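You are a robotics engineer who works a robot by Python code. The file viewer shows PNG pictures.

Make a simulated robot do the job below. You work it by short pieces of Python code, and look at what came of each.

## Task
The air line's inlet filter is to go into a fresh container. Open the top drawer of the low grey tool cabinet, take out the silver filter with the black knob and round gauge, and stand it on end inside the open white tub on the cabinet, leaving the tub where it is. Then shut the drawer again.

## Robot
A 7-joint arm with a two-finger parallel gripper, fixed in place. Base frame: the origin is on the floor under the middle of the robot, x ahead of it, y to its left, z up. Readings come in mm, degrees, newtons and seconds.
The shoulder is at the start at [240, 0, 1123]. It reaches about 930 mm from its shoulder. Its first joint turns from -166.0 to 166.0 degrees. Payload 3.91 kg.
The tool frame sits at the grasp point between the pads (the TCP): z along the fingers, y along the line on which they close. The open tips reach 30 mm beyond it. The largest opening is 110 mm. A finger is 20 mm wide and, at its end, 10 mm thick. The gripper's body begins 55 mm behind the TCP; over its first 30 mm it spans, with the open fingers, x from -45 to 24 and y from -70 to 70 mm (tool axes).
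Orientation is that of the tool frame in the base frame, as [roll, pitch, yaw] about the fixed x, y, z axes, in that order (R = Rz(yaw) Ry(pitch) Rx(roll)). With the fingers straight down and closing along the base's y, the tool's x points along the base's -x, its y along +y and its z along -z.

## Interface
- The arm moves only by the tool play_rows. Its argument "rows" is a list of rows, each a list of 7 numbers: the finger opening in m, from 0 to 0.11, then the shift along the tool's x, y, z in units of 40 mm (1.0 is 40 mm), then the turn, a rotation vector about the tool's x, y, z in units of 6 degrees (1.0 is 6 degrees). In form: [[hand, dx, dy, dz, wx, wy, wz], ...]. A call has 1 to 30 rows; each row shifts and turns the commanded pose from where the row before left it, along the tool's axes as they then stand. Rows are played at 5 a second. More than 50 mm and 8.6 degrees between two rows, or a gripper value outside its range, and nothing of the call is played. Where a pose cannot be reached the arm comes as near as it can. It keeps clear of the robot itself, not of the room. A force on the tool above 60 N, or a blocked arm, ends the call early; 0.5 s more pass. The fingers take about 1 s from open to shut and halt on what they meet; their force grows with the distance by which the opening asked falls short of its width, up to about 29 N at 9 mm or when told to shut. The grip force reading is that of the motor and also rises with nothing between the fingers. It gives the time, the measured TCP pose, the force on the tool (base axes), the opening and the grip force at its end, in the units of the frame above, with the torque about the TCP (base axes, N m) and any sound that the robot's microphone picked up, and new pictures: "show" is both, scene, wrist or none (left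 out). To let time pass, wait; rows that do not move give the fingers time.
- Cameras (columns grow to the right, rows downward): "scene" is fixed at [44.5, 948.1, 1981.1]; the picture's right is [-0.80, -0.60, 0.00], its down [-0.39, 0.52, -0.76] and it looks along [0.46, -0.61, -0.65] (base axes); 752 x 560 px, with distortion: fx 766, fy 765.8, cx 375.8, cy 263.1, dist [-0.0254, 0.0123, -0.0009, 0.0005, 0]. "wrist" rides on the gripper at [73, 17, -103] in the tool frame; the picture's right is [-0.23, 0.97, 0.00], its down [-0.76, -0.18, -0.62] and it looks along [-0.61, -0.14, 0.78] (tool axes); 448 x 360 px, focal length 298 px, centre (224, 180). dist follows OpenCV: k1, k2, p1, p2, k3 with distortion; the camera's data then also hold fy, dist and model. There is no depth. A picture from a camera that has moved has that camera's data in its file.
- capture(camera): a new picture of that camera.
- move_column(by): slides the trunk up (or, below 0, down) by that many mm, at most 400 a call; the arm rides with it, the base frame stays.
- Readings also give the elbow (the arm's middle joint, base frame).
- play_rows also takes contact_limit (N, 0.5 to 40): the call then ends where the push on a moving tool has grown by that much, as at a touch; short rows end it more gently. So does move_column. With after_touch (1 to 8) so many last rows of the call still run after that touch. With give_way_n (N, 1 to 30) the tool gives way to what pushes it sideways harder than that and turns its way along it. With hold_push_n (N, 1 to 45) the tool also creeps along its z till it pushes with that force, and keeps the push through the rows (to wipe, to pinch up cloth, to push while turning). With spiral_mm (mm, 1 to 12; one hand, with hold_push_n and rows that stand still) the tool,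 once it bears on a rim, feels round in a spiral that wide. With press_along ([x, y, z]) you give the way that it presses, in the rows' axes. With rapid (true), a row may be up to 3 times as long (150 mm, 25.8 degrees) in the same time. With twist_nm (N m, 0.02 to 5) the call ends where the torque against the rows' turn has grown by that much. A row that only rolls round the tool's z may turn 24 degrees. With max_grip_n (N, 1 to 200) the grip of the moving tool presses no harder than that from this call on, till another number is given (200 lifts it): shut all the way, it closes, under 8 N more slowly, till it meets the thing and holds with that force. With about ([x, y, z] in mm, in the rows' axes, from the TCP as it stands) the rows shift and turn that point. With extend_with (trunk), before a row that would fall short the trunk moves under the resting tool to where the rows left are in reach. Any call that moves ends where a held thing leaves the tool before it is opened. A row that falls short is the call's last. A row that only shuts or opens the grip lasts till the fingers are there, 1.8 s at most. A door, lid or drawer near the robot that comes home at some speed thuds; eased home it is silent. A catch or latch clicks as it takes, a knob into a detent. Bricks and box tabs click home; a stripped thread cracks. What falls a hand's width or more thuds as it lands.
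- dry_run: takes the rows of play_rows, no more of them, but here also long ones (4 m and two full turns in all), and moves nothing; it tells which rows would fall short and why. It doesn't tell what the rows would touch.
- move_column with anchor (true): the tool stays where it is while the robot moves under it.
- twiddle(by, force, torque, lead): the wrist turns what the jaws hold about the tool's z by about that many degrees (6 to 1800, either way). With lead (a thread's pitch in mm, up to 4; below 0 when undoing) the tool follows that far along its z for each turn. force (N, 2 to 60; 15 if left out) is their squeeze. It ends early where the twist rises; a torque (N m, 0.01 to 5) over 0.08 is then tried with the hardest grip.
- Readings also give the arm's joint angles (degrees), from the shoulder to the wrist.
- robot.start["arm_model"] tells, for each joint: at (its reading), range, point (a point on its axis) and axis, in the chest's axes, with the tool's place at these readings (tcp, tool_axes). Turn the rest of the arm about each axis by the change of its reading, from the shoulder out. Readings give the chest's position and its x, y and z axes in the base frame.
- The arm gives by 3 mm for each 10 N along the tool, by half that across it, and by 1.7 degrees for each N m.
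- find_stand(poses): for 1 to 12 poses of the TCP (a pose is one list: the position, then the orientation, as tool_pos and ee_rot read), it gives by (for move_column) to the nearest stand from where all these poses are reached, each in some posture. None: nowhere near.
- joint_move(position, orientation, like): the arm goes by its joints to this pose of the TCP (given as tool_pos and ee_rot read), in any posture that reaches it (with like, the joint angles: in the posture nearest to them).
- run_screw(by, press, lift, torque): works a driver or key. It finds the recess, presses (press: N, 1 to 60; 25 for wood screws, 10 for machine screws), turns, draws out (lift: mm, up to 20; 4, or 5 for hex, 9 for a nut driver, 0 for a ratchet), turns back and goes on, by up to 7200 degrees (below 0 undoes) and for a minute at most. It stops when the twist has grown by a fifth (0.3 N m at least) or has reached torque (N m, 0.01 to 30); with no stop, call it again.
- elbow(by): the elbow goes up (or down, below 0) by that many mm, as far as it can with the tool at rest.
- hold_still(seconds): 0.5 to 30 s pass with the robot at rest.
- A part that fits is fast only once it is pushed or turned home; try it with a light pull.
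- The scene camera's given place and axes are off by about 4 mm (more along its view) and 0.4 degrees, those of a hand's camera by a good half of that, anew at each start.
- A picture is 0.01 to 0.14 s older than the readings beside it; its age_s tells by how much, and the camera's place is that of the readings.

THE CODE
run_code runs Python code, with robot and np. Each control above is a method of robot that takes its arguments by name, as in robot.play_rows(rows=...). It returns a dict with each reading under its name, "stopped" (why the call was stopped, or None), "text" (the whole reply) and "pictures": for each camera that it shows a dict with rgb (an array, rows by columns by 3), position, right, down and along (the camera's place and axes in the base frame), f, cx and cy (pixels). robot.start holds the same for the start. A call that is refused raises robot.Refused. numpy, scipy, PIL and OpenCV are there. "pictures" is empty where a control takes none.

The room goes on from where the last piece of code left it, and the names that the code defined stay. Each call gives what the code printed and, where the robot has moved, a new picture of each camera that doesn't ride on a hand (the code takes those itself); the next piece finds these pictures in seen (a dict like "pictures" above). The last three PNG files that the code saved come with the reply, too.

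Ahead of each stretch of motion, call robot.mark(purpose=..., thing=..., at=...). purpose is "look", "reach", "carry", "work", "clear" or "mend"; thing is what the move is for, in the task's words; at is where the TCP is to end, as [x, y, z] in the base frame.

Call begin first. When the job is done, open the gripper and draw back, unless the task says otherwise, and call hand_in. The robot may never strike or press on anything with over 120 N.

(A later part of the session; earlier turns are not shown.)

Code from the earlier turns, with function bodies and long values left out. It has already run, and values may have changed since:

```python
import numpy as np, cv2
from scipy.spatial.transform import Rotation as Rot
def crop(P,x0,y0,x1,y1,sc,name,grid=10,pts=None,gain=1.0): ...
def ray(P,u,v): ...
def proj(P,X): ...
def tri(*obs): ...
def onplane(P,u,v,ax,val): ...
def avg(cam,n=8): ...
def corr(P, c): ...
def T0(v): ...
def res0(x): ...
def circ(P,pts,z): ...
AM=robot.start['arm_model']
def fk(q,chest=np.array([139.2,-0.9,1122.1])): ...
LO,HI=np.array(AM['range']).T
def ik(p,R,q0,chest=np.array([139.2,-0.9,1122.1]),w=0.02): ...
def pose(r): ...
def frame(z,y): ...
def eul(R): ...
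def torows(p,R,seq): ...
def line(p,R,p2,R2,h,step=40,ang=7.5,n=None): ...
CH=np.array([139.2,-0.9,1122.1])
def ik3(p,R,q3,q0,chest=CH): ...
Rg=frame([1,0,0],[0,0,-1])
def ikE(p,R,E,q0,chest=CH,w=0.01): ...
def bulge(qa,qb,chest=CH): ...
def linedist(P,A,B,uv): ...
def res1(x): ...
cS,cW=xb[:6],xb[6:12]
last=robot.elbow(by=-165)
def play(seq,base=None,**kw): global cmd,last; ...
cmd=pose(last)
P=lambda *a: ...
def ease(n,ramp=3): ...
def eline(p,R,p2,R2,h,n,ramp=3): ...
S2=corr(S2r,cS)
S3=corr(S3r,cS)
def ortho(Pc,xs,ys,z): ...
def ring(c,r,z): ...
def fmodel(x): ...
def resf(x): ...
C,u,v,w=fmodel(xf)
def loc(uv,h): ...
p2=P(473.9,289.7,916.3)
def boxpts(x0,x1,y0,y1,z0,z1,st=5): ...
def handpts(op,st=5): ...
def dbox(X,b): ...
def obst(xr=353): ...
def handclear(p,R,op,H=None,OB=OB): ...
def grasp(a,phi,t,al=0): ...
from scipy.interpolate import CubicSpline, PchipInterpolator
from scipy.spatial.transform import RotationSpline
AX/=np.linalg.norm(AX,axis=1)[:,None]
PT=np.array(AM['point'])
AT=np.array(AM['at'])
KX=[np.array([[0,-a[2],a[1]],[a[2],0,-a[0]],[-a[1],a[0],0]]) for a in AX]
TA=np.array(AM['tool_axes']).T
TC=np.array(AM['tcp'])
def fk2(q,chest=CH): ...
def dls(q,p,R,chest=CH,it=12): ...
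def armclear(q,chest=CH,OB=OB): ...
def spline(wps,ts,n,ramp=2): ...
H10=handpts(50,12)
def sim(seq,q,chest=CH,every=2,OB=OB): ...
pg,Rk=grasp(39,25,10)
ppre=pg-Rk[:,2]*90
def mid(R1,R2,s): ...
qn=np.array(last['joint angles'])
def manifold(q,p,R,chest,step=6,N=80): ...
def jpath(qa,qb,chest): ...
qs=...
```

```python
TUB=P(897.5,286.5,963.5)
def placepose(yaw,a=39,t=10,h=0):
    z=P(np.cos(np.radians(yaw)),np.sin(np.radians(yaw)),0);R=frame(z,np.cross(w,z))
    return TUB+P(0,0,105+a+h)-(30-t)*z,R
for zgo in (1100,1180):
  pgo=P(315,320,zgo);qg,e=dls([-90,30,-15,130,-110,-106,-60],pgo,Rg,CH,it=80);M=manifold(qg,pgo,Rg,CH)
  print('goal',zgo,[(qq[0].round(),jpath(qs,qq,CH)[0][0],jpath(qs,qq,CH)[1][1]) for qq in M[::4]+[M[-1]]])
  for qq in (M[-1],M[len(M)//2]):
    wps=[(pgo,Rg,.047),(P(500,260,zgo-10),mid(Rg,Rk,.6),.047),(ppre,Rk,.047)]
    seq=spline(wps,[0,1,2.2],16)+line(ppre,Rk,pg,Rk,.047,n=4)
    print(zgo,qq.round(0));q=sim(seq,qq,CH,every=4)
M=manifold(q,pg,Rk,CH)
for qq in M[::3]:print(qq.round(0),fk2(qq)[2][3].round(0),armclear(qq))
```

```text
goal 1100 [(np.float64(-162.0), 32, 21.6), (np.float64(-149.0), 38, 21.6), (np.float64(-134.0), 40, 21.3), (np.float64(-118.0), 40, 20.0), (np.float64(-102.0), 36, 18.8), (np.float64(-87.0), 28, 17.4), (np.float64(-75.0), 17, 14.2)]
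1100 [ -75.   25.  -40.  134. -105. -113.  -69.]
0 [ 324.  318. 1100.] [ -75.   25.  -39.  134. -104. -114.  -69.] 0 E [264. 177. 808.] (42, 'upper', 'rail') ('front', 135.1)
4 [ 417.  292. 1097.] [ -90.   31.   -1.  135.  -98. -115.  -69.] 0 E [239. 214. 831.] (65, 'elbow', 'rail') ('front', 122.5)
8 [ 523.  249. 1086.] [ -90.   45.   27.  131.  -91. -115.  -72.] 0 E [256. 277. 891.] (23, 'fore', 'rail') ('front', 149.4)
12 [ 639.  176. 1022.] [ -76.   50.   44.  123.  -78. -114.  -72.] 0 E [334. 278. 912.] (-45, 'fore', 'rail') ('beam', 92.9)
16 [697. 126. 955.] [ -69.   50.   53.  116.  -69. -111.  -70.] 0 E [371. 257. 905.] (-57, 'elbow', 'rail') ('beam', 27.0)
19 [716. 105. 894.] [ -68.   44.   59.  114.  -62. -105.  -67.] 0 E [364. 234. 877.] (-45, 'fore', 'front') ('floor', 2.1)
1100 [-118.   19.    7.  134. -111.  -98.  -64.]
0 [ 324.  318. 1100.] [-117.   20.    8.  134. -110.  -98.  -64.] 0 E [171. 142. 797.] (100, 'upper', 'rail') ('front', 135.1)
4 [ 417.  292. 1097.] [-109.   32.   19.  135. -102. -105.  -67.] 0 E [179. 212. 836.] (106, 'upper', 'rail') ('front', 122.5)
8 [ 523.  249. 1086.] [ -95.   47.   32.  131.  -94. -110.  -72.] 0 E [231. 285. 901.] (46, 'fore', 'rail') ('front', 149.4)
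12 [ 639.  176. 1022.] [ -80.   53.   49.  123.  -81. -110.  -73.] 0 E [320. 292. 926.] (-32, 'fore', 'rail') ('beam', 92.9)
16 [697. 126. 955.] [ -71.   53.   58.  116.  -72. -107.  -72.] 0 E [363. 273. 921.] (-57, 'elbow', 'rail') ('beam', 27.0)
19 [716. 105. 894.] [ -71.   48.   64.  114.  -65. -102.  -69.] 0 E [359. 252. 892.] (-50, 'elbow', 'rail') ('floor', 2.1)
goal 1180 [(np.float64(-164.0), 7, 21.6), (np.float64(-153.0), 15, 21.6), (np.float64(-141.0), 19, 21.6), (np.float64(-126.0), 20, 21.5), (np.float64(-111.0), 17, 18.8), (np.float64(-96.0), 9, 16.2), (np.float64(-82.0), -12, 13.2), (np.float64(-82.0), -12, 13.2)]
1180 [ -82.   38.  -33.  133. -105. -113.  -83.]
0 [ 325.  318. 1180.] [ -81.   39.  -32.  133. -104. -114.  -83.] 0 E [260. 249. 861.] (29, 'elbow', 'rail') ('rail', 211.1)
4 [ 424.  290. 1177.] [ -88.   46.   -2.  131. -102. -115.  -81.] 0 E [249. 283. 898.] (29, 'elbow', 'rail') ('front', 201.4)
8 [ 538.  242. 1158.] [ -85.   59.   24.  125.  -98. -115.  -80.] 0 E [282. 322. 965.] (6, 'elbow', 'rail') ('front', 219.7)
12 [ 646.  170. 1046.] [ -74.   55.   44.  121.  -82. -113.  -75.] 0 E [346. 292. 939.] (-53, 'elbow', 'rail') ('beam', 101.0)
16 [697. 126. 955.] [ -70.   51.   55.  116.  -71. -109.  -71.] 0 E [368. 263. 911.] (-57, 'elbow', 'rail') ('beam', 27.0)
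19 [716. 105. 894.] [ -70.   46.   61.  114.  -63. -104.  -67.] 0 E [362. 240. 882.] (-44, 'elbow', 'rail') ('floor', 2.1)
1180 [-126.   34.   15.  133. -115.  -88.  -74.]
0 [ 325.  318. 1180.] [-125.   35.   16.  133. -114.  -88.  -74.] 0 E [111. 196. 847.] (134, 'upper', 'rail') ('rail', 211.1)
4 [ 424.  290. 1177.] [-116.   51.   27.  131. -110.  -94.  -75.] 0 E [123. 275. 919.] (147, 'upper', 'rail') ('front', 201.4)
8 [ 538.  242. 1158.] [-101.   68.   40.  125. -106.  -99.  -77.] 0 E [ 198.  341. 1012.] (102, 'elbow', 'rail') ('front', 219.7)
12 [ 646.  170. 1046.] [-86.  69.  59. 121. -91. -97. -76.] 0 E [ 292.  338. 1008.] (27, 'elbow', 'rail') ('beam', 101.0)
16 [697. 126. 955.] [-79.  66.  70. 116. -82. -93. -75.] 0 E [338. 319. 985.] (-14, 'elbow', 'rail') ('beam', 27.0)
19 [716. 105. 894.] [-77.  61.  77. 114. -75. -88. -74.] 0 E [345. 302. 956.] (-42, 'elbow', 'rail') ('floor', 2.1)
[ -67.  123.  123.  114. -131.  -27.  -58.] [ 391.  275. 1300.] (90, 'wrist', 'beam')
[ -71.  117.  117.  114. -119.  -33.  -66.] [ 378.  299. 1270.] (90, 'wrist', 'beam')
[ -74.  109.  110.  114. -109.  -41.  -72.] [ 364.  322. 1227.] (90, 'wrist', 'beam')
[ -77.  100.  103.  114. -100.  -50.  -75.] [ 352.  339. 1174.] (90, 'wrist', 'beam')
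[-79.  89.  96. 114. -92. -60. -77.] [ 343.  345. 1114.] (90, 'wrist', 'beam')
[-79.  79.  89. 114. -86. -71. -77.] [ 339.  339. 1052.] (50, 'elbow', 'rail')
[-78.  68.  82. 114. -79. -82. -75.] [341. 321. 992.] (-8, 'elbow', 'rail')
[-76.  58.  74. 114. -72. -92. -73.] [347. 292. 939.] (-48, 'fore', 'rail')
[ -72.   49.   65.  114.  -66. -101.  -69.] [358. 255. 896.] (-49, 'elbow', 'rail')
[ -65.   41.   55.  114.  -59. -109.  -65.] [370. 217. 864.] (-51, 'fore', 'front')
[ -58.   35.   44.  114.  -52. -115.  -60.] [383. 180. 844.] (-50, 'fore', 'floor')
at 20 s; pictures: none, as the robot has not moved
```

```python
OP=.048
seq=[(cmd[0],Rg,OP),(P(330,290,916.5),Rg,OP),(P(316,291,917),Rg,OP),(P(310,293,925),Rg,OP),(P(307,297,945),Rg,OP),(P(305,302,968),Rg,OP)]
print(robot.dry_run(rows=torows(*cmd,seq))['text'])
sim(seq,qn,every=1)
robot.mark(purpose='clear',thing='top drawer pull',at=[305,302,968])
play(seq)
```

```text
would fall short: row 6 (row 6: the arm would meet the robot's body; short by 24.0 mm and 0.0 degrees; the last pose is in reach with the trunk moved by -100.0 mm; with extend_with the robot looks for a place from which the rows are in reach)
0 [342. 290. 917.] [  26.   11. -140.  130.  -97. -114.  -34.] 0 E [290.  -0. 764.] (28, 'upper', 'rail') ('rail', 12.3)
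1 [330. 290. 916.] [  26.   10. -141.  129.  -99. -115.  -34.] 0 E [282.   2. 763.] (33, 'upper', 'rail') ('rail', 12.5)
2 [316. 291. 917.] [  29.    8. -146.  128. -101. -115.  -35.] 0 E [269.   5. 762.] (41, 'upper', 'rail') ('rail', 13.9)
3 [310. 293. 925.] [  29.    7. -146.  128. -102. -114.  -36.] 0 E [260.  10. 761.] (47, 'upper', 'rail') ('rail', 13.6)
4 [307. 297. 945.] [  29.    4. -145.  129. -104. -112.  -39.] 0 E [244.  20. 761.] (57, 'upper', 'rail') ('rail', 16.0)
5 [305. 302. 968.] [  29.   -0. -144.  130. -107. -109.  -43.] 0 E [224.  31. 762.] (69, 'upper', 'rail') ('rail', 18.7)
time: 22.4
tool_pos: [305.2, 298.1, 943.3]
ee_rot: [-89.6, 0.1, -90.0]
contact_force: [-0.9, 0.3, -0.4]
wrist_torque: [0.01, 0.0, -0.03]
width: 47.9
grip_force: 0.1
joint angles: [28.3, 3.9, -144.5, 128.7, -104.7, -112.2, -39.1]
elbow: [246.0, 18.7, 762.1]
out of reach, approached as far as the arm can: row 6 (row 6: the arm would meet the robot's body; short by 24.0 mm and 0.0 degrees)
joints allow a turn about the tool's z of: [210.0, -60.0]
trunk travel left (down, up): [-637.0, 45.0]
chest position: [139.6, 0.4, 1122.9]
chest axes: [[1.0, 0.0, 0.0], [0.0, 1.0, 0.0], [0.0, 0.0, 1.0]]
at 22 s; pictures: scene
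```

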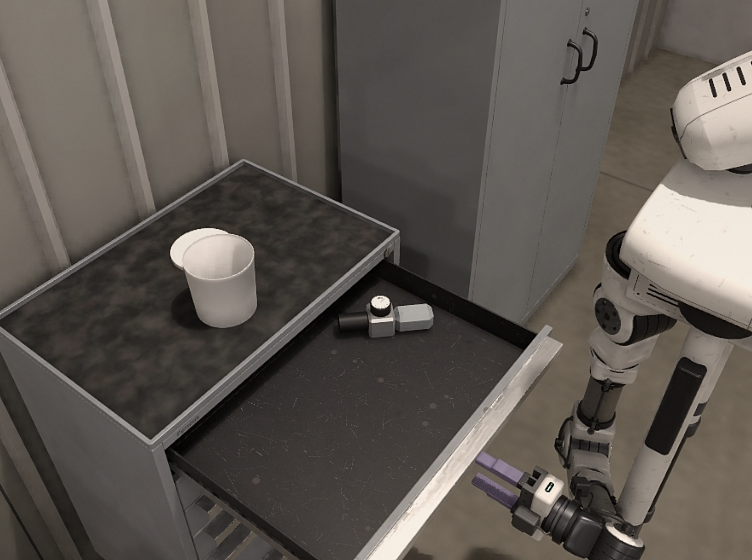

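```python
cmd=pose(last);qn=np.array(last['joint angles']);print(fk2(qn)[0])
S4=corr(avg('scene',4),cS);crop(S4,520,310,580,360,12,'a.png',pts=proj(S4,[[356,-40.3,927.2]]))
for pgo in (P(315,320,1100),P(305,320,1100),P(315,340,1060),P(320,310,1050),P(325,310,1080)):
    qg,e=dls([-90,30,-15,130,-110,-106,-60],pgo,Rg,CH,it=80);M=manifold(qg,pgo,Rg,CH)
    print('goal',pgo,[(int(qq[0]),int(fk2(qq)[2][3][0]),jpath(qn,qq,CH)[0][0],jpath(qn,qq,CH)[1][1]) for qq in M[::4]+[M[-1]]])
for tgt,s in ((P(315,320,1100),0),(P(315,400,1050),0),(P(315,450,1000),0),(P(315,400,1050),.15),(P(315,500,1000),0)):
    seq=line(*cmd,tgt,mid(Rg,Rk,s),OP,n=8)
    print(tgt,s,robot.dry_run(rows=torows(*cmd,seq))['text']);sim(seq,qn,every=3)
```

```text
[305.0793146  296.82310018 942.79863937]
goal [ 315.  320. 1100.] [(-161, 53, 26, 2.6), (-148, 102, 32, 5.7), (-133, 139, 35, 7.8), (-118, 170, 34, 5.8), (-102, 200, 32, 2.9), (-86, 232, 24, 3.3), (-75, 260, 14, 1.7)]
goal [ 305.  320. 1100.] [(-162, 50, 26, 3.2), (-149, 98, 32, 6.4), (-134, 135, 35, 8.4), (-119, 167, 34, 6.0), (-103, 196, 31, 4.1), (-87, 229, 24, 4.5), (-76, 257, 14, 1.3)]
goal [ 315.  340. 1060.] [(-161, 81, 32, 3.6), (-148, 125, 38, 6.9), (-133, 157, 40, 4.9), (-117, 183, 40, 3.3), (-101, 207, 38, 4.7), (-85, 233, 32, 0.3), (-70, 266, 20, 0.1), (-70, 266, 20, 0.1)]
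goal [ 320.  310. 1050.] [(-161, 131, 43, 7.7), (-145, 161, 46, 8.7), (-129, 182, 47, 6.7), (-113, 200, 47, 6.9), (-97, 217, 45, 7.7), (-81, 236, 41, 5.0), (-65, 263, 30, 3.8), (-61, 272, 26, 3.5)]
goal [ 325.  310. 1080.] [(-162, 85, 33, 4.1), (-148, 128, 39, 7.1), (-133, 159, 41, 8.8), (-117, 184, 41, 5.5), (-101, 208, 39, 4.2), (-85, 233, 33, 4.7), (-69, 266, 22, 0.7), (-66, 276, 17, -1.2)]
[ 315.  320. 1100.] 0 would fall short: row 2, 3, 4, 5, 6, 7, 8 (row 2: the arm would meet the robot's body; short by 20.0 mm and 0.0 degrees; another posture of the arm reaches the last pose; with extend_with the robot looks for a place from which the rows are in reach)
0 [306. 301. 963.] [  29.    1. -144.  130. -106. -109.  -42.] 0 E [230.  28. 762.] (66, 'upper', 'rail') ('rail', 16.4)
3 [ 310.  309. 1022.] [  31.   -9. -142.  133. -110. -100.  -50.] 0 E [180.  59. 770.] (93, 'upper', 'rail') ('rail', 60.1)
6 [ 314.  317. 1080.] [  34.  -20. -143.  134. -114.  -91.  -58.] 0 E [128.  99. 793.] (119, 'upper', 'rail') ('rail', 117.8)
7 [ 315.  320. 1100.] [  35.  -23. -144.  134. -115.  -88.  -60.] 0 E [112. 113. 803.] (127, 'upper', 'rail') ('rail', 137.2)
[ 315.  400. 1050.] 0 would fall short: row 2, 3, 4, 5, 6, 7, 8 (row 2: the arm would meet the robot's body; short by 16.0 mm and 0.0 degrees; another posture of the arm reaches the last pose; with extend_with the robot looks for a place from which the rows are in reach)
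0 [306. 311. 957.] [  29.    0. -143.  128. -105. -108.  -40.] 0 E [225.  31. 762.] (69, 'upper', 'rail') ('rail', 16.4)
3 [310. 349. 997.] [  33.  -11. -141.  125. -108.  -98.  -44.] 0 E [170.  70. 774.] (99, 'upper', 'rail') ('rail', 36.1)
6 [ 314.  387. 1037.] [  38.  -22. -141.  121. -111.  -91.  -46.] 0 E [125. 115. 799.] (123, 'upper', 'rail') ('rail', 74.3)
7 [ 315.  400. 1050.] [  39.  -26. -142.  119. -111.  -89.  -47.] 0 E [114. 130. 809.] (129, 'upper', 'rail') ('rail', 87.4)
[ 315.  450. 1000.] 0 would fall short: row 2, 3, 4, 5, 6, 7, 8 (row 2: the arm would meet the robot's body; short by 10.0 mm and 0.0 degrees; another posture of the arm reaches the last pose; with extend_with the robot looks for a place from which the rows are in reach)
0 [306. 317. 950.] [  29.   -0. -143.  126. -105. -108.  -39.] 0 E [224.  32. 762.] (70, 'upper', 'rail') ('rail', 16.4)
3 [310. 374. 972.] [  34.  -12. -140.  119. -107.  -98.  -39.] 0 E [167.  76. 776.] (101, 'upper', 'rail') ('rail', 15.5)
6 [314. 431. 993.] [  40.  -23. -140.  110. -109.  -91.  -37.] 0 E [126. 124. 802.] (124, 'upper', 'rail') ('rail', 31.3)
7 [ 315.  450. 1000.] [  42.  -27. -141.  107. -110.  -89.  -36.] 0 E [116. 141. 813.] (129, 'upper', 'rail') ('rail', 37.9)
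[ 315.  400. 1050.] 0.15 would fall short: row 1 (row 1: the arm would meet the robot's body; short by 4.0 mm and 0.0 degrees; another posture of the arm reaches the last pose; with extend_with the robot looks for a place from which the rows are in reach)
0 [306. 311. 957.] [  30.   -1. -143.  128. -105. -109.  -40.] 0 E [220.  34. 763.] (72, 'upper', 'rail') ('rail', 16.9)
3 [310. 349. 997.] [  34.  -15. -141.  124. -108. -101.  -43.] 0 E [152.  85. 782.] (109, 'upper', 'rail') ('rail', 35.1)
6 [ 314.  387. 1037.] [  40.  -28. -141.  118. -111.  -96.  -45.] 0 E [103. 141. 819.] (135, 'upper', 'rail') ('rail', 71.0)
7 [ 315.  400. 1050.] [  42.  -33. -142.  116. -112.  -95.  -45.] 0 E [ 91. 160. 834.] (142, 'upper', 'rail') ('rail', 83.4)
[ 315.  500. 1000.] 0 would fall short: row 2, 3, 4, 5, 6, 7, 8 (row 2: the arm would meet the robot's body; short by 25.0 mm and 0.0 degrees; another posture of the arm reaches the last pose; with extend_with the robot looks for a place from which the rows are in reach)
0 [306. 323. 950.] [  30.   -1. -142.  125. -105. -107.  -39.] 0 E [218.  36. 763.] (73, 'upper', 'rail') ('rail', 16.4)
3 [310. 399. 972.] [  36.  -16. -140.  115. -107.  -95.  -37.] 0 E [150.  93. 784.] (111, 'upper', 'rail') ('rail', 15.5)
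6 [314. 475. 993.] [  44.  -30. -141.  102. -111.  -88.  -33.] 0 E [110. 156. 823.] (134, 'upper', 'rail') ('rail', 31.3)
7 [ 315.  500. 1000.] [  47.  -34. -141.   97. -112.  -87.  -32.] 0 E [103. 177. 838.] (139, 'upper', 'rail') ('rail', 37.9)
at 22 s; pictures: scene, a.png
```

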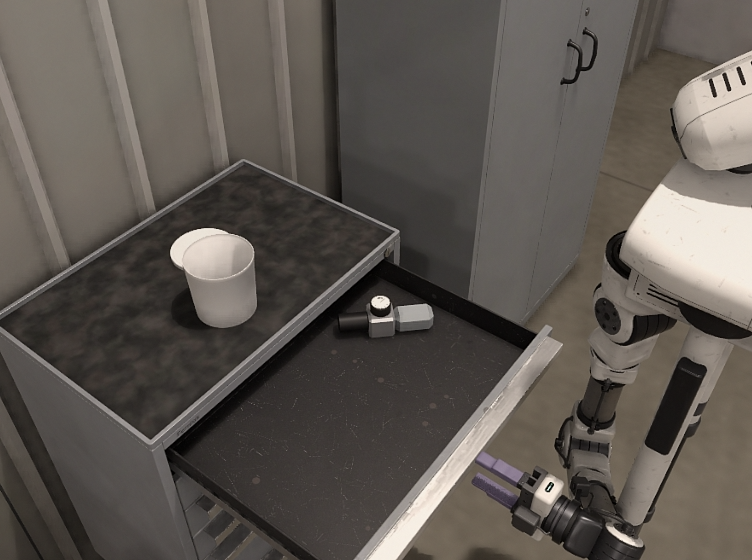

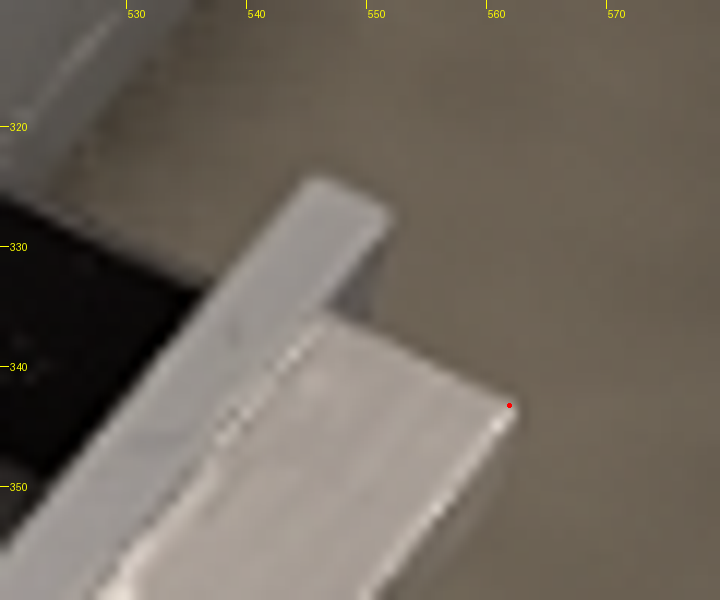

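```python
robot.mark(purpose='reach',thing='filter',at=pg.round(0).tolist())
last=robot.move_column(by=40);print(last['text'])
CH2=np.array(last['chest position']);qn=np.array(last['joint angles'])
pgo=P(320,315,1115);qg,e=ikE(pgo,Rg,P(235,130,825),[-88,16,-25,136,-108,-110,-66],CH2);print(qg.round(0),e,jpath(qn,qg,CH2))
M=manifold(qg,pgo,Rg,CH2);worst=min(jpath(qn,qq,CH2)[0][0] for qq in M[::4]+[M[-1]]);print('worst',worst)
assert worst>8
last=robot.joint_move(position=pgo.tolist(),orientation=eul(Rg),like=qg.round(1).tolist());print(last['text'])
cmd=pose(last)
```

```text
time: 23.5
tool_pos: [305.7, 297.0, 982.7]
ee_rot: [-89.5, 0.1, -90.0]
contact_force: [0.5, -0.7, -0.1]
wrist_torque: [-0.02, 0.01, 0.01]
width: 47.9
grip_force: 0.1
joint angles: [23.7, 4.3, -140.1, 128.6, -104.5, -112.6, -39.1]
elbow: [247.6, 20.0, 799.9]
trunk travel left (down, up): [-677.0, 5.0]
chest position: [140.3, 0.1, 1161.5]
chest axes: [[1.0, 0.0, -0.0001], [0.0, 1.0, 0.0], [0.0001, 0.0, 1.0]]
[ -86.   17.  -28.  135. -107. -108.  -64.] 0.0006612095341548862 ((26, 'upper', 'rail'), ('rail', 24.8))
worst 14
time: 27.7
tool_pos: [319.9, 315.2, 1115.2]
ee_rot: [-89.9, 0.1, -90.1]
contact_force: [0.3, 0.4, 0.5]
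wrist_torque: [0.05, 0.02, 0.01]
width: 47.9
grip_force: 0.1
joint angles: [-85.8, 16.3, -27.8, 134.7, -106.6, -107.4, -63.2]
elbow: [232.5, 131.6, 825.9]
trunk travel left (down, up): [-677.0, 5.0]
chest position: [140.2, 0.1, 1161.4]
chest axes: [[1.0, 0.0, 0.0], [0.0, 1.0, 0.0], [0.0, 0.0, 1.0]]
at 28 s; pictures: scene
```

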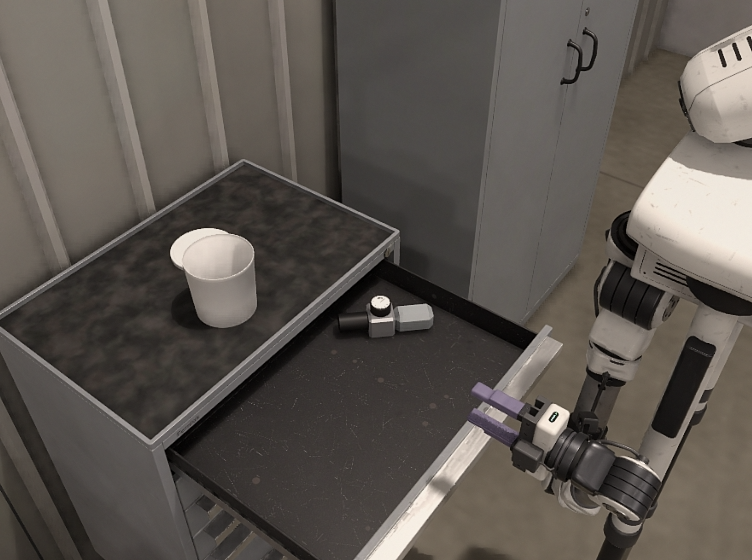

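```python
qn=np.array(last['joint angles'])
pm=P(490,262,1110);Rm=mid(Rg,Rk,.5)
seqA=eline(cmd[0],cmd[1],pm,Rm,OP,8,1)
print(robot.dry_run(rows=torows(*cmd,seqA))['text'])
q=sim(seqA,qn,CH2)
M=manifold(q,pm,Rm,CH2)
for qq in M[::3]:print(qq.round(0),fk2(qq,CH2)[2][3].round(0),armclear(qq,CH2))
for zE in (1060,1120):
    qq=min(M,key=lambda q:abs(fk2(q,CH2)[2][3][2]-zE))
    seqB=spline([(pm,Rm,OP),(P(610,190,1065),mid(Rg,Rk,.85),OP),(ppre,Rk,OP)],[0,1,2],9,1)+line(ppre,Rk,pg,Rk,OP,n=4)
    print(zE);q=sim(seqB,qq,CH2,every=3)
```

```text
every row is in reach
0 [ 332.  311. 1115.] [ -85.   17.  -26.  135. -105. -109.  -64.] 0 E [236. 138. 827.] (61, 'upper', 'rail') ('front', 147.8)
2 [ 381.  296. 1113.] [ -81.   21.  -21.  138. -100. -114.  -65.] 0 E [252. 159. 837.] (50, 'elbow', 'rail') ('front', 139.6)
4 [ 429.  281. 1112.] [ -85.   25.   -5.  138.  -95. -115.  -66.] 0 E [253. 183. 850.] (42, 'elbow', 'rail') ('front', 140.6)
6 [ 478.  266. 1110.] [ -88.   31.   11.  137.  -90. -115.  -67.] 0 E [253. 215. 871.] (33, 'elbow', 'rail') ('front', 150.1)
7 [ 490.  262. 1110.] [ -88.   33.   14.  136.  -89. -115.  -68.] 0 E [255. 223. 877.] (30, 'elbow', 'rail') ('front', 153.2)
[-145.  113.   88.  136. -160.  -32.  -17.] [ -11.  218. 1303.] (214, 'upper', 'rail')
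[-145.  106.   86.  136. -148.  -35.  -28.] [ -21.  228. 1264.] (214, 'upper', 'rail')
[-144.   98.   83.  136. -137.  -40.  -38.] [ -27.  237. 1219.] (214, 'upper', 'rail')
[-143.   89.   79.  136. -127.  -47.  -47.] [ -24.  247. 1165.] (214, 'upper', 'rail')
[-140.   79.   75.  136. -118.  -55.  -54.] [ -11.  254. 1105.] (214, 'upper', 'rail')
[-137.   69.   69.  136. -111.  -65.  -59.] [  15.  258. 1045.] (214, 'upper', 'rail')
[-132.   59.   63.  136. -106.  -76.  -63.] [ 53. 258. 990.] (195, 'fore', 'rail')
[-125.   50.   55.  136. -101.  -86.  -65.] [ 98. 253. 946.] (161, 'fore', 'rail')
[-117.   43.   45.  136.  -97.  -95.  -67.] [145. 246. 915.] (124, 'fore', 'rail')
[-107.   38.   34.  136.  -94. -103.  -68.] [189. 238. 894.] (88, 'fore', 'rail')
[ -96.   34.   22.  136.  -91. -111.  -68.] [230. 229. 882.] (53, 'elbow', 'rail')
1060
0 [ 504.  254. 1107.] [-135.   75.   71.  136. -112.  -62.  -60.] 0 E [  17.  272. 1078.] (214, 'upper', 'rail') ('front', 154.9)
3 [ 580.  209. 1082.] [-115.   87.   75.  131. -108.  -64.  -67.] 0 E [ 119.  341. 1154.] (214, 'upper', 'rail') ('front', 177.9)
6 [ 657.  158. 1024.] [ -94.   93.   85.  122. -102.  -65.  -72.] 0 E [ 250.  361. 1183.] (201, 'elbow', 'rail') ('beam', 78.7)
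9 [697. 126. 955.] [-84.  91.  93. 116. -95. -62. -74.] 0 E [ 316.  354. 1163.] (149, 'wrist', 'beam') ('beam', 27.0)
12 [716. 105. 894.] [-79.  86. 100. 113. -88. -58. -77.] 0 E [ 346.  345. 1132.] (90, 'wrist', 'beam') ('floor', 2.1)
1120
0 [ 504.  254. 1107.] [-138.   85.   76.  136. -120.  -52.  -54.] 0 E [  -3.  267. 1140.] (214, 'upper', 'rail') ('front', 154.9)
3 [ 580.  209. 1082.] [-117.   98.   80.  131. -115.  -53.  -62.] 0 E [ 108.  332. 1219.] (214, 'upper', 'rail') ('front', 177.9)
6 [ 657.  158. 1024.] [ -95.  104.   91.  122. -110.  -55.  -69.] 0 E [ 248.  352. 1247.] (214, 'upper', 'rail') ('beam', 78.7)
9 [697. 126. 955.] [ -82.  101.  100.  116. -103.  -52.  -72.] 0 E [ 323.  346. 1226.] (149, 'wrist', 'beam') ('beam', 27.0)
12 [716. 105. 894.] [-76.  97. 107. 113. -96. -47. -76.] 0 E [ 360.  340. 1195.] (90, 'wrist', 'beam') ('floor', 2.1)
at 28 s; pictures: scene
```

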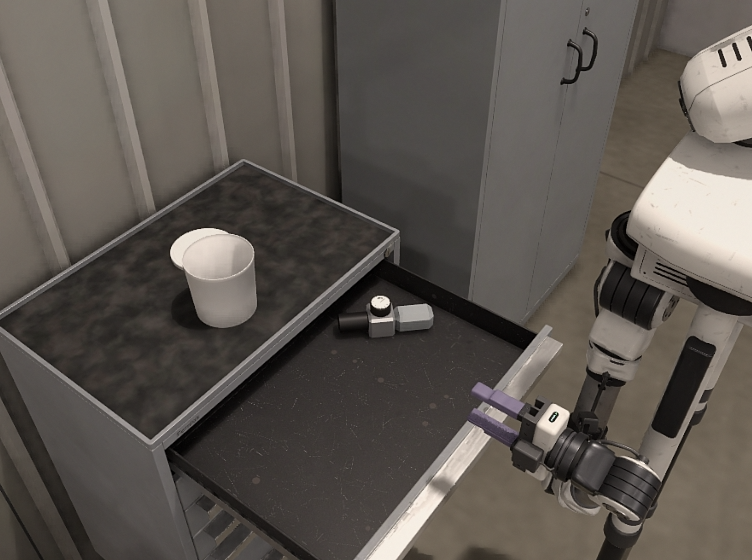

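```python
for pm,phi in ((P(500,250,1110),25),(P(500,250,1110),10),(P(500,250,1100),0),(P(540,230,1110),5),(P(560,220,1110),10)):
    Rm=grasp(39,phi,10)[1]
    seqB=spline([(cmd[0],cmd[1],OP),(pm,Rm,OP),(ppre,Rk,OP)],[0,1.6,2.6],22,1)+line(ppre,Rk,pg,Rk,OP,n=4)
    print(pm,phi,robot.dry_run(rows=torows(*cmd,seqB))['text']);q=sim(seqB,qn,CH2,every=3)
```

```text
[ 500.  250. 1110.] 25 would fall short: row 7, 8, 9, 10, 11 (row 7: the arm would meet the robot's body; short by 11.0 mm and 6.0 degrees; another posture of the arm reaches the last pose; with extend_with the robot looks for a place from which the rows are in reach)
0 [ 324.  315. 1115.] [ -86.   18.  -27.  134. -106. -110.  -64.] 0 E [235. 144. 830.] (62, 'upper', 'rail') ('front', 149.7)
3 [ 351.  310. 1115.] [-103.   26.   -1.  132. -106. -115.  -63.] 0 E [198. 185. 854.] (90, 'elbow', 'rail') ('front', 140.0)
6 [ 382.  300. 1114.] [-114.   37.   22.  131. -107. -115.  -61.] 0 E [154. 226. 893.] (126, 'elbow', 'rail') ('front', 134.8)
9 [ 420.  285. 1113.] [-115.   49.   36.  130. -107. -115.  -62.] 0 E [138. 274. 948.] (142, 'elbow', 'rail') ('front', 134.0)
12 [ 471.  263. 1111.] [-108.   61.   46.  127. -106. -115.  -64.] 0 E [ 165.  320. 1011.] (131, 'elbow', 'rail') ('front', 144.0)
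15 [ 552.  223. 1089.] [ -95.   67.   54.  124. -100. -112.  -68.] 0 E [ 237.  340. 1037.] (86, 'elbow', 'rail') ('front', 171.7)
18 [ 629.  174. 1029.] [ -87.   62.   63.  122.  -87. -104.  -71.] 0 E [ 289.  325. 1010.] (32, 'elbow', 'rail') ('beam', 106.0)
21 [690. 133. 976.] [-79.  60.  69. 117. -77. -97. -72.] 0 E [331. 305. 990.] (-5, 'elbow', 'rail') ('beam', 33.5)
24 [710. 112. 914.] [-78.  55.  75. 114. -70. -92. -70.] 0 E [335. 287. 962.] (-29, 'elbow', 'rail') ('beam', 18.4)
25 [716. 105. 894.] [-78.  54.  77. 113. -68. -90. -70.] 0 E [337. 280. 954.] (-36, 'fore', 'rail') ('floor', 2.1)
[ 500.  250. 1110.] 10 would fall short: row 6, 7, 8, 9, 10, 11, 12, 13, 14 (row 6: the arm would meet the robot's body; short by 10.0 mm and 6.0 degrees; another posture of the arm reaches the last pose; with extend_with the robot looks for a place from which the rows are in reach)
0 [ 324.  315. 1115.] [ -86.   19.  -27.  134. -106. -110.  -64.] 0 E [234. 145. 830.] (62, 'upper', 'rail') ('front', 149.5)
3 [ 349.  310. 1115.] [-107.   27.    4.  133. -105. -115.  -62.] 0 E [185. 190. 858.] (101, 'elbow', 'rail') ('front', 139.5)
6 [ 378.  301. 1114.] [-118.   41.   27.  133. -104. -115.  -62.] 0 E [131. 235. 909.] (148, 'upper', 'rail') ('front', 134.5)
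9 [ 413.  288. 1113.] [-118.   56.   41.  132. -104. -115.  -63.] 0 E [112. 288. 984.] (174, 'elbow', 'rail') ('front', 135.4)
12 [ 461.  267. 1112.] [-111.   72.   52.  129. -104. -115.  -65.] 0 E [ 143.  336. 1069.] (179, 'elbow', 'rail') ('front', 143.8)
15 [ 547.  226. 1092.] [ -96.   78.   60.  123. -102. -112.  -70.] 0 E [ 233.  357. 1103.] (137, 'elbow', 'rail') ('front', 170.1)
18 [ 626.  176. 1031.] [ -88.   71.   68.  121.  -91. -101.  -73.] 0 E [ 284.  343. 1056.] (72, 'elbow', 'rail') ('beam', 108.4)
21 [690. 133. 976.] [-81.  65.  73. 117. -81. -91. -73.] 0 E [ 323.  322. 1019.] (23, 'elbow', 'rail') ('beam', 33.5)
24 [710. 112. 914.] [-80.  61.  80. 114. -74. -86. -72.] 0 E [331. 305. 990.] (-5, 'elbow', 'rail') ('beam', 18.4)
25 [716. 105. 894.] [-79.  59.  82. 113. -72. -85. -72.] 0 E [334. 300. 982.] (-13, 'elbow', 'rail') ('floor', 2.1)
[ 500.  250. 1100.] 0 would fall short: row 5, 6, 7, 8, 9, 10, 11, 12, 13, 14 (row 5: the arm would meet the robot's body; short by 5.0 mm and 4.0 degrees; another posture of the arm reaches the last pose; with extend_with the robot looks for a place from which the rows are in reach)
0 [ 324.  315. 1115.] [ -86.   19.  -27.  134. -106. -111.  -64.] 0 E [234. 146. 831.] (62, 'upper', 'rail') ('front', 149.4)
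3 [ 349.  311. 1114.] [-110.   28.    7.  134. -104. -115.  -62.] 0 E [176. 192. 862.] (108, 'upper', 'rail') ('front', 138.7)
6 [ 377.  302. 1113.] [-121.   43.   30.  134. -102. -115.  -62.] 0 E [117. 240. 921.] (159, 'upper', 'rail') ('front', 133.2)
9 [ 410.  289. 1110.] [-120.   61.   45.  134. -102. -115.  -63.] 0 E [  98.  295. 1007.] (194, 'elbow', 'rail') ('front', 133.8)
12 [ 457.  269. 1105.] [-112.   78.   57.  131. -102. -115.  -67.] 0 E [ 137.  342. 1107.] (207, 'elbow', 'rail') ('front', 140.1)
15 [ 546.  226. 1082.] [ -96.   84.   66.  123. -101. -112.  -71.] 0 E [ 238.  361. 1137.] (164, 'elbow', 'rail') ('front', 163.0)
18 [ 625.  177. 1027.] [-88.  75.  71. 121. -92. -99. -74.] 0 E [ 284.  350. 1082.] (94, 'elbow', 'rail') ('beam', 107.8)
21 [690. 133. 976.] [-82.  68.  76. 117. -83. -88. -74.] 0 E [ 319.  329. 1034.] (39, 'elbow', 'rail') ('beam', 33.5)
24 [710. 112. 914.] [-80.  64.  82. 114. -76. -83. -73.] 0 E [ 330.  314. 1006.] (10, 'elbow', 'rail') ('beam', 18.4)
25 [716. 105. 894.] [-79.  62.  84. 113. -73. -82. -73.] 0 E [334. 308. 997.] (1, 'elbow', 'rail') ('floor', 2.1)
[ 540.  230. 1110.] 5 would fall short: row 7, 8, 9, 10, 11, 12, 13 (row 7: the arm would meet the robot's body; short by 7.0 mm and 3.0 degrees; another posture of the arm reaches the last pose; with extend_with the robot looks for a place from which the rows are in reach)
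0 [ 327.  314. 1115.] [ -86.   18.  -27.  135. -105. -110.  -64.] 0 E [235. 143. 829.] (61, 'upper', 'rail') ('front', 148.8)
3 [ 366.  303. 1115.] [-102.   26.    0.  136. -102. -115.  -64.] 0 E [202. 188. 855.] (86, 'elbow', 'rail') ('front', 137.9)
6 [ 403.  291. 1114.] [-113.   39.   25.  136. -100. -115.  -65.] 0 E [155. 239. 904.] (124, 'elbow', 'rail') ('front', 134.4)
9 [ 441.  276. 1114.] [-113.   56.   41.  134. -100. -115.  -68.] 0 E [140. 298. 982.] (146, 'elbow', 'rail') ('front', 137.9)
12 [ 488.  255. 1112.] [-106.   73.   52.  129. -101. -115.  -71.] 0 E [ 174.  345. 1075.] (157, 'elbow', 'rail') ('front', 153.1)
15 [ 567.  216. 1102.] [ -91.   82.   61.  121. -101. -113.  -74.] 0 E [ 267.  359. 1131.] (145, 'elbow', 'rail') ('front', 191.5)
18 [ 638.  170. 1038.] [ -85.   74.   68.  119.  -91. -102.  -75.] 0 E [ 305.  345. 1074.] (80, 'elbow', 'rail') ('beam', 100.4)
21 [690. 133. 976.] [-82.  65.  74. 117. -81. -91. -73.] 0 E [ 323.  323. 1021.] (25, 'elbow', 'rail') ('beam', 33.5)
24 [710. 112. 914.] [-80.  61.  80. 114. -74. -86. -72.] 0 E [331. 307. 992.] (-3, 'elbow', 'rail') ('beam', 18.4)
25 [716. 105. 894.] [-79.  60.  82. 113. -72. -84. -72.] 0 E [334. 301. 984.] (-11, 'elbow', 'rail') ('floor', 2.1)
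[ 560.  220. 1110.] 10 every row is in reach
0 [ 328.  313. 1115.] [ -86.   18.  -27.  135. -105. -109.  -64.] 0 E [235. 141. 829.] (61, 'upper', 'rail') ('front', 148.7)
3 [ 374.  299. 1115.] [ -96.   25.   -4.  137. -101. -115.  -65.] 0 E [218. 183. 850.] (72, 'elbow', 'rail') ('front', 138.4)
6 [ 415.  285. 1115.] [-108.   36.   21.  137.  -99. -115.  -66.] 0 E [179. 232. 891.] (101, 'elbow', 'rail') ('front', 135.4)
9 [ 457.  268. 1114.] [-108.   51.   37.  134.  -98. -115.  -69.] 0 E [167. 290. 959.] (116, 'elbow', 'rail') ('front', 141.6)
12 [ 503.  248. 1112.] [-102.   67.   49.  129.  -99. -115.  -72.] 0 E [ 195.  339. 1042.] (121, 'elbow', 'rail') ('front', 159.3)
15 [ 574.  212. 1107.] [ -89.   78.   58.  120. -100. -115.  -74.] 0 E [ 277.  356. 1107.] (120, 'elbow', 'rail') ('beam', 190.5)
18 [ 645.  167. 1043.] [ -83.   71.   65.  118.  -89. -104.  -75.] 0 E [ 316.  338. 1057.] (61, 'elbow', 'rail') ('beam', 97.4)
21 [690. 133. 976.] [-80.  62.  71. 117. -79. -94. -73.] 0 E [ 327.  314. 1004.] (9, 'elbow', 'rail') ('beam', 33.5)
24 [710. 112. 914.] [-79.  58.  78. 114. -72. -89. -71.] 0 E [333. 297. 976.] (-17, 'elbow', 'rail') ('beam', 18.4)
25 [716. 105. 894.] [-78.  56.  80. 113. -70. -87. -71.] 0 E [335. 290. 968.] (-25, 'elbow', 'rail') ('floor', 2.1)
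at 28 s; pictures: scene
```

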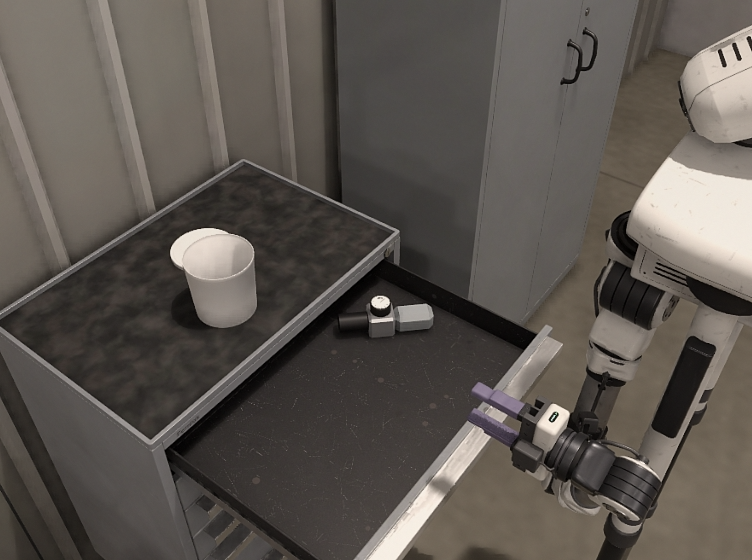

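```python
pm=P(625,188,1105)
for s1 in (.65,.75,.85):
    seqA=spline([(cmd[0],cmd[1],OP),(P(500,250,1120),mid(Rg,Rk,s1),OP),(pm,Rk,OP)],[0,1.5,2.4],14,1)
    print(s1,robot.dry_run(rows=torows(*cmd,seqA))['text'],np.abs(np.array(torows(*cmd,seqA))).max(0).round(2));q=sim(seqA,qn,CH2,every=2)
```

```text
0.65 every row is in reach [0.05 0.18 0.55 0.55 0.84 0.57 0.36]
0 [ 330.  312. 1116.] [ -85.   18.  -26.  135. -106. -109.  -64.] 0 E [236. 142. 829.] (61, 'upper', 'rail') ('front', 149.2)
2 [ 373.  299. 1118.] [ -86.   23.  -17.  136. -102. -115.  -65.] 0 E [243. 173. 844.] (53, 'elbow', 'rail') ('front', 144.0)
4 [ 416.  284. 1120.] [ -94.   29.    3.  137.  -99. -115.  -67.] 0 E [227. 203. 862.] (59, 'elbow', 'rail') ('front', 143.8)
6 [ 462.  266. 1120.] [ -96.   36.   18.  136.  -96. -115.  -69.] 0 E [225. 240. 891.] (55, 'elbow', 'rail') ('front', 153.2)
8 [ 509.  246. 1120.] [ -94.   45.   29.  133.  -94. -115.  -72.] 0 E [240. 278. 930.] (41, 'elbow', 'rail') ('front', 172.7)
10 [ 560.  222. 1115.] [ -88.   54.   37.  128.  -92. -115.  -74.] 0 E [273. 306. 971.] (18, 'elbow', 'rail') ('front', 198.9)
12 [ 612.  195. 1107.] [ -80.   62.   45.  120.  -91. -115.  -75.] 0 E [ 319.  320. 1013.] (21, 'elbow', 'rail') ('beam', 168.2)
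13 [ 625.  188. 1105.] [ -78.   64.   47.  118.  -91. -115.  -75.] 0 E [ 332.  322. 1024.] (29, 'elbow', 'rail') ('beam', 157.4)
0.75 every row is in reach [0.05 0.23 0.68 0.58 0.89 0.6  0.38]
0 [ 329.  313. 1116.] [ -85.   18.  -26.  135. -106. -110.  -64.] 0 E [236. 143. 829.] (61, 'upper', 'rail') ('front', 149.2)
2 [ 366.  302. 1118.] [ -90.   24.  -13.  135. -103. -115.  -65.] 0 E [233. 176. 846.] (61, 'elbow', 'rail') ('front', 143.4)
4 [ 404.  288. 1119.] [-100.   30.    8.  135. -101. -115.  -66.] 0 E [208. 209. 868.] (76, 'elbow', 'rail') ('front', 141.5)
6 [ 444.  273. 1120.] [-102.   39.   22.  134. -100. -115.  -68.] 0 E [199. 248. 901.] (80, 'elbow', 'rail') ('front', 146.2)
8 [ 490.  254. 1120.] [ -99.   48.   32.  131.  -98. -115.  -70.] 0 E [213. 287. 944.] (68, 'elbow', 'rail') ('front', 161.3)
10 [ 546.  229. 1117.] [ -91.   56.   39.  127.  -96. -115.  -73.] 0 E [256. 315. 984.] (38, 'elbow', 'rail') ('front', 189.9)
12 [ 609.  196. 1108.] [ -81.   62.   46.  120.  -92. -115.  -74.] 0 E [ 315.  323. 1017.] (26, 'elbow', 'rail') ('beam', 170.0)
13 [ 625.  188. 1105.] [ -79.   64.   47.  118.  -91. -115.  -75.] 0 E [ 331.  323. 1025.] (31, 'elbow', 'rail') ('beam', 157.4)
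0.85 every row is in reach [0.05 0.31 0.83 0.62 0.94 0.64 0.4 ]
0 [ 329.  313. 1116.] [ -86.   18.  -26.  135. -106. -110.  -64.] 0 E [236. 144. 830.] (61, 'upper', 'rail') ('front', 149.3)
2 [ 362.  303. 1118.] [ -93.   24.  -10.  135. -104. -115.  -65.] 0 E [224. 179. 848.] (68, 'elbow', 'rail') ('front', 143.0)
4 [ 395.  292. 1119.] [-104.   32.   12.  134. -103. -115.  -65.] 0 E [193. 213. 873.] (90, 'elbow', 'rail') ('front', 140.5)
6 [ 431.  278. 1120.] [-107.   41.   26.  133. -103. -115.  -66.] 0 E [178. 255. 912.] (101, 'elbow', 'rail') ('front', 142.4)
8 [ 473.  261. 1120.] [-104.   52.   36.  130. -102. -115.  -68.] 0 E [188. 296. 961.] (95, 'elbow', 'rail') ('front', 153.1)
10 [ 532.  236. 1119.] [ -95.   60.   43.  126. -100. -115.  -71.] 0 E [ 235.  326. 1005.] (67, 'elbow', 'rail') ('front', 180.5)
12 [ 607.  198. 1108.] [ -84.   65.   49.  120.  -94. -112.  -74.] 0 E [ 301.  332. 1032.] (44, 'elbow', 'rail') ('beam', 172.1)
13 [ 625.  188. 1105.] [ -81.   66.   50.  118.  -93. -111.  -74.] 0 E [ 319.  331. 1039.] (45, 'elbow', 'rail') ('beam', 157.4)
at 28 s; pictures: scene
```

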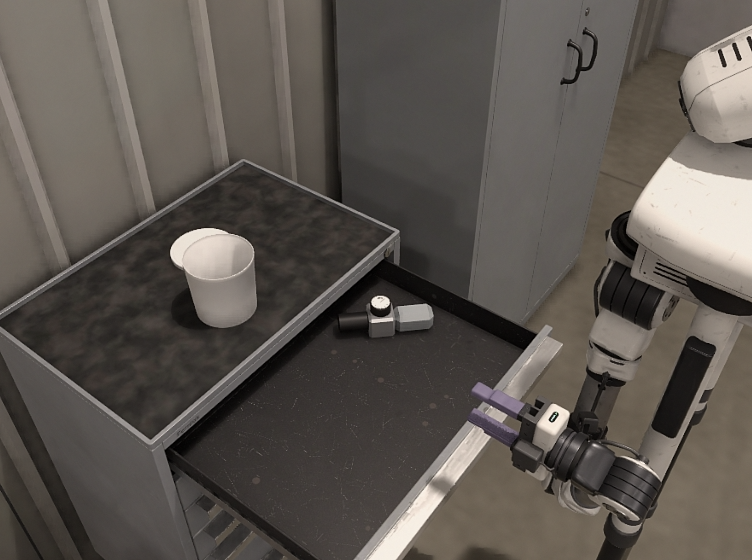

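```python
pm=P(605,200,1108)
seqA=spline([(cmd[0],cmd[1],OP),(P(500,250,1120),mid(Rg,Rk,.85),OP),(pm,Rk,OP)],[0,1.5,2.3],15,1)
d=robot.dry_run(rows=torows(*cmd,seqA))['text'];print(d);sim(seqA,qn,CH2,every=4)
assert d.startswith('every')
robot.mark(purpose='reach',thing='filter',at=pg.round(0).tolist())
play(seqA)
assert not last['stopped'] and last['elbow'][2]>1000
last=robot.elbow(by=150);print(last['text'])
W5r=avg('wrist');W5=corr(W5r,cW);r5=last
def fpts(C,u,v,w):
    pts=[]
    for a,r in((84,18.5),(26,18.5),(-37,25),(-95,25),(-105,17)):
        pts+=[C+a*u+r*(np.cos(t)*v+np.sin(t)*w) for t in np.linspace(0,2*np.pi,25)]
    return pts+[C+49.5*w+20*(np.cos(t)*v+np.sin(t)*u) for t in np.linspace(0,2*np.pi,25)]
crop(W5,0,0,448,360,3,'a.png',grid=20,gain=1.3,pts=proj(W5,fpts(C,u,v,w)+[[761.5,y,969.6] for y in range(0,400,20)]+list(ring(TUB,64,1084))+list(ring(TUB,57.2,960.5))))
```

```text
every row is in reach
0 [ 328.  313. 1116.] [ -86.   18.  -27.  135. -106. -110.  -64.] 0 E [235. 143. 829.] (61, 'upper', 'rail') ('front', 149.4)
4 [ 388.  293. 1119.] [-102.   29.    7.  135. -103. -115.  -65.] 0 E [201. 204. 865.] (84, 'elbow', 'rail') ('front', 141.0)
8 [ 454.  269. 1120.] [-106.   47.   32.  132. -103. -115.  -67.] 0 E [181. 278. 938.] (99, 'elbow', 'rail') ('front', 147.2)
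12 [ 556.  225. 1116.] [ -91.   62.   45.  124.  -98. -114.  -72.] 0 E [ 257.  331. 1016.] (56, 'elbow', 'rail') ('front', 193.9)
14 [ 605.  200. 1108.] [ -84.   66.   49.  119.  -95. -113.  -73.] 0 E [ 302.  333. 1035.] (47, 'elbow', 'rail') ('beam', 172.8)
time: 31.1
tool_pos: [604.4, 200.9, 1107.3]
ee_rot: [-155.0, -0.3, -136.6]
contact_force: [0.7, -0.5, -0.6]
wrist_torque: [0.01, -0.02, -0.01]
width: 47.9
grip_force: 0.1
joint angles: [-93.1, 78.2, 61.0, 119.3, -103.2, -97.6, -70.9]
elbow: [250.5, 356.9, 1105.0]
joints allow a turn about the tool's z of: [240.0, -110.0]
trunk travel left (down, up): [-677.0, 5.0]
chest position: [140.1, 0.1, 1161.4]
chest axes: [[1.0, 0.0, 0.0001], [0.0, 1.0, 0.0], [-0.0001, 0.0, 1.0]]
time: 32.4
tool_pos: [606.6, 200.2, 1107.8]
ee_rot: [-155.0, -0.2, -136.6]
contact_force: [-0.6, -0.8, 0.2]
wrist_torque: [0.0, -0.01, 0.01]
width: 47.9
grip_force: 0.1
joint angles: [-102.9, 104.3, 77.4, 119.3, -120.8, -71.7, -60.6]
elbow: [194.3, 345.7, 1256.0]
trunk travel left (down, up): [-677.0, 5.0]
chest position: [139.1, 0.7, 1163.2]
chest axes: [[1.0, 0.0, 0.0002], [0.0, 1.0, 0.0003], [-0.0002, -0.0003, 1.0]]
at 32 s; pictures: scene, a.png
```

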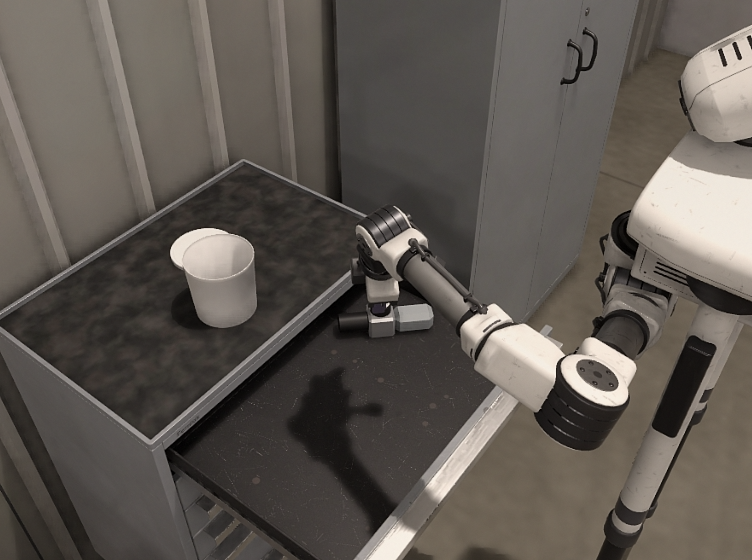

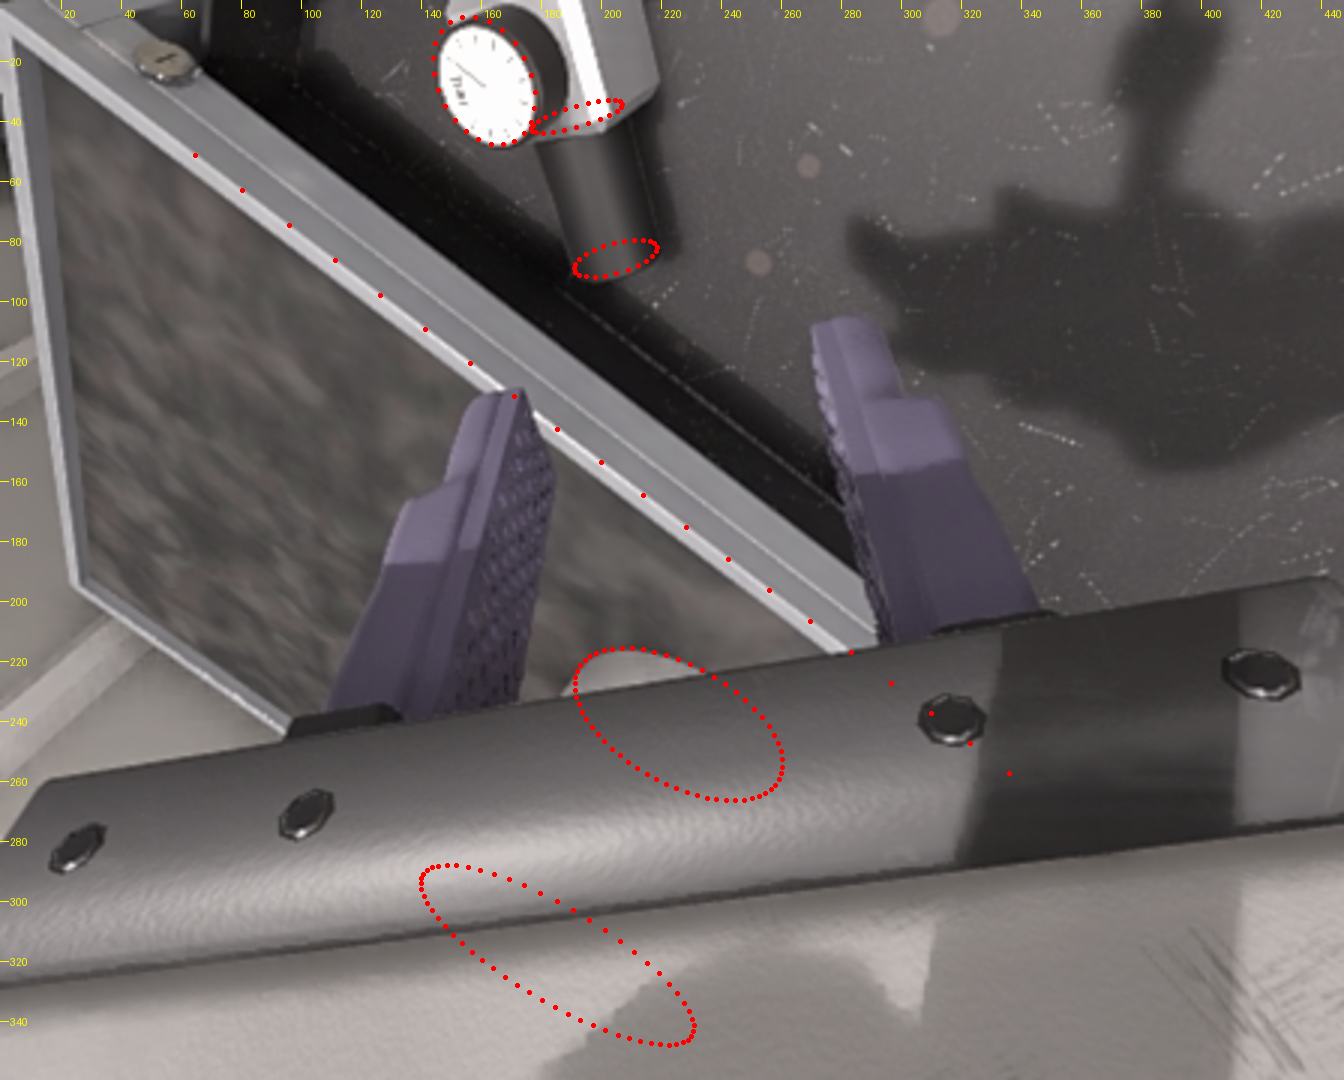

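```python
cmd=pose(last);qn=np.array(last['joint angles'])
pp=pg-Rk[:,2]*50
seq=spline([(cmd[0],cmd[1],OP),(pg-Rk[:,2]*110+P(-5,0,0),Rk,OP),(pp,Rk,OP)],[0,1.4,2],8,1)
d=robot.dry_run(rows=torows(*cmd,seq+[(pg,Rk,OP)]))['text'];print(d);sim(seq+[(pg,Rk,OP)],qn,CH2,every=2)
assert d.startswith('every')
robot.mark(purpose='reach',thing='filter',at=pg.round(0).tolist())
play(seq);print(cmd[0])
W6r=avg('wrist');W6=corr(W6r,cW);r6=last
crop(W6,0,0,448,360,3,'a.png',grid=20,gain=1.5,pts=proj(W6,fpts(C,u,v,w)+[[761.5,y,969.6] for y in range(0,400,20)]))
crop(W6,60,0,320,200,5,'b.png',gain=1.7)
```

```text
every row is in reach
0 [ 615.  193. 1097.] [-101.  104.   79.  119. -120.  -70.  -62.] 0 E [ 207.  347. 1257.] (214, 'upper', 'rail') ('beam', 158.3)
2 [ 646.  167. 1053.] [ -95.  103.   85.  120. -114.  -64.  -66.] 0 E [ 246.  352. 1247.] (214, 'upper', 'rail') ('beam', 105.1)
4 [ 674.  144. 1005.] [ -88.  101.   92.  119. -107.  -59.  -70.] 0 E [ 285.  352. 1231.] (203, 'wrist', 'beam') ('beam', 54.9)
6 [697. 125. 953.] [ -83.   98.   99.  116. -101.  -54.  -73.] 0 E [ 321.  349. 1208.] (148, 'wrist', 'beam') ('beam', 26.8)
8 [716. 105. 894.] [-77.  94. 105. 113. -94. -50. -76.] 0 E [ 356.  343. 1179.] (90, 'wrist', 'beam') ('floor', 2.1)
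time: 34.5
tool_pos: [699.1, 121.2, 939.1]
ee_rot: [-155.0, 0.0, -136.4]
contact_force: [-0.5, 0.1, 0.6]
wrist_torque: [0.0, -0.02, 0.02]
width: 47.9
grip_force: 0.1
joint angles: [-81.4, 97.3, 100.5, 115.8, -98.8, -53.1, -74.1]
elbow: [330.4, 349.1, 1203.9]
joints allow a turn about the tool's z of: [240.0, -100.0]
trunk travel left (down, up): [-677.0, 5.0]
chest position: [139.2, 0.9, 1163.4]
chest axes: [[1.0, 0.0, 0.0], [0.0, 1.0, 0.0], [0.0, 0.0, 1.0]]
[701.84164067 120.70930981 939.34809627]
at 34 s; pictures: scene, a.png, b.png
```

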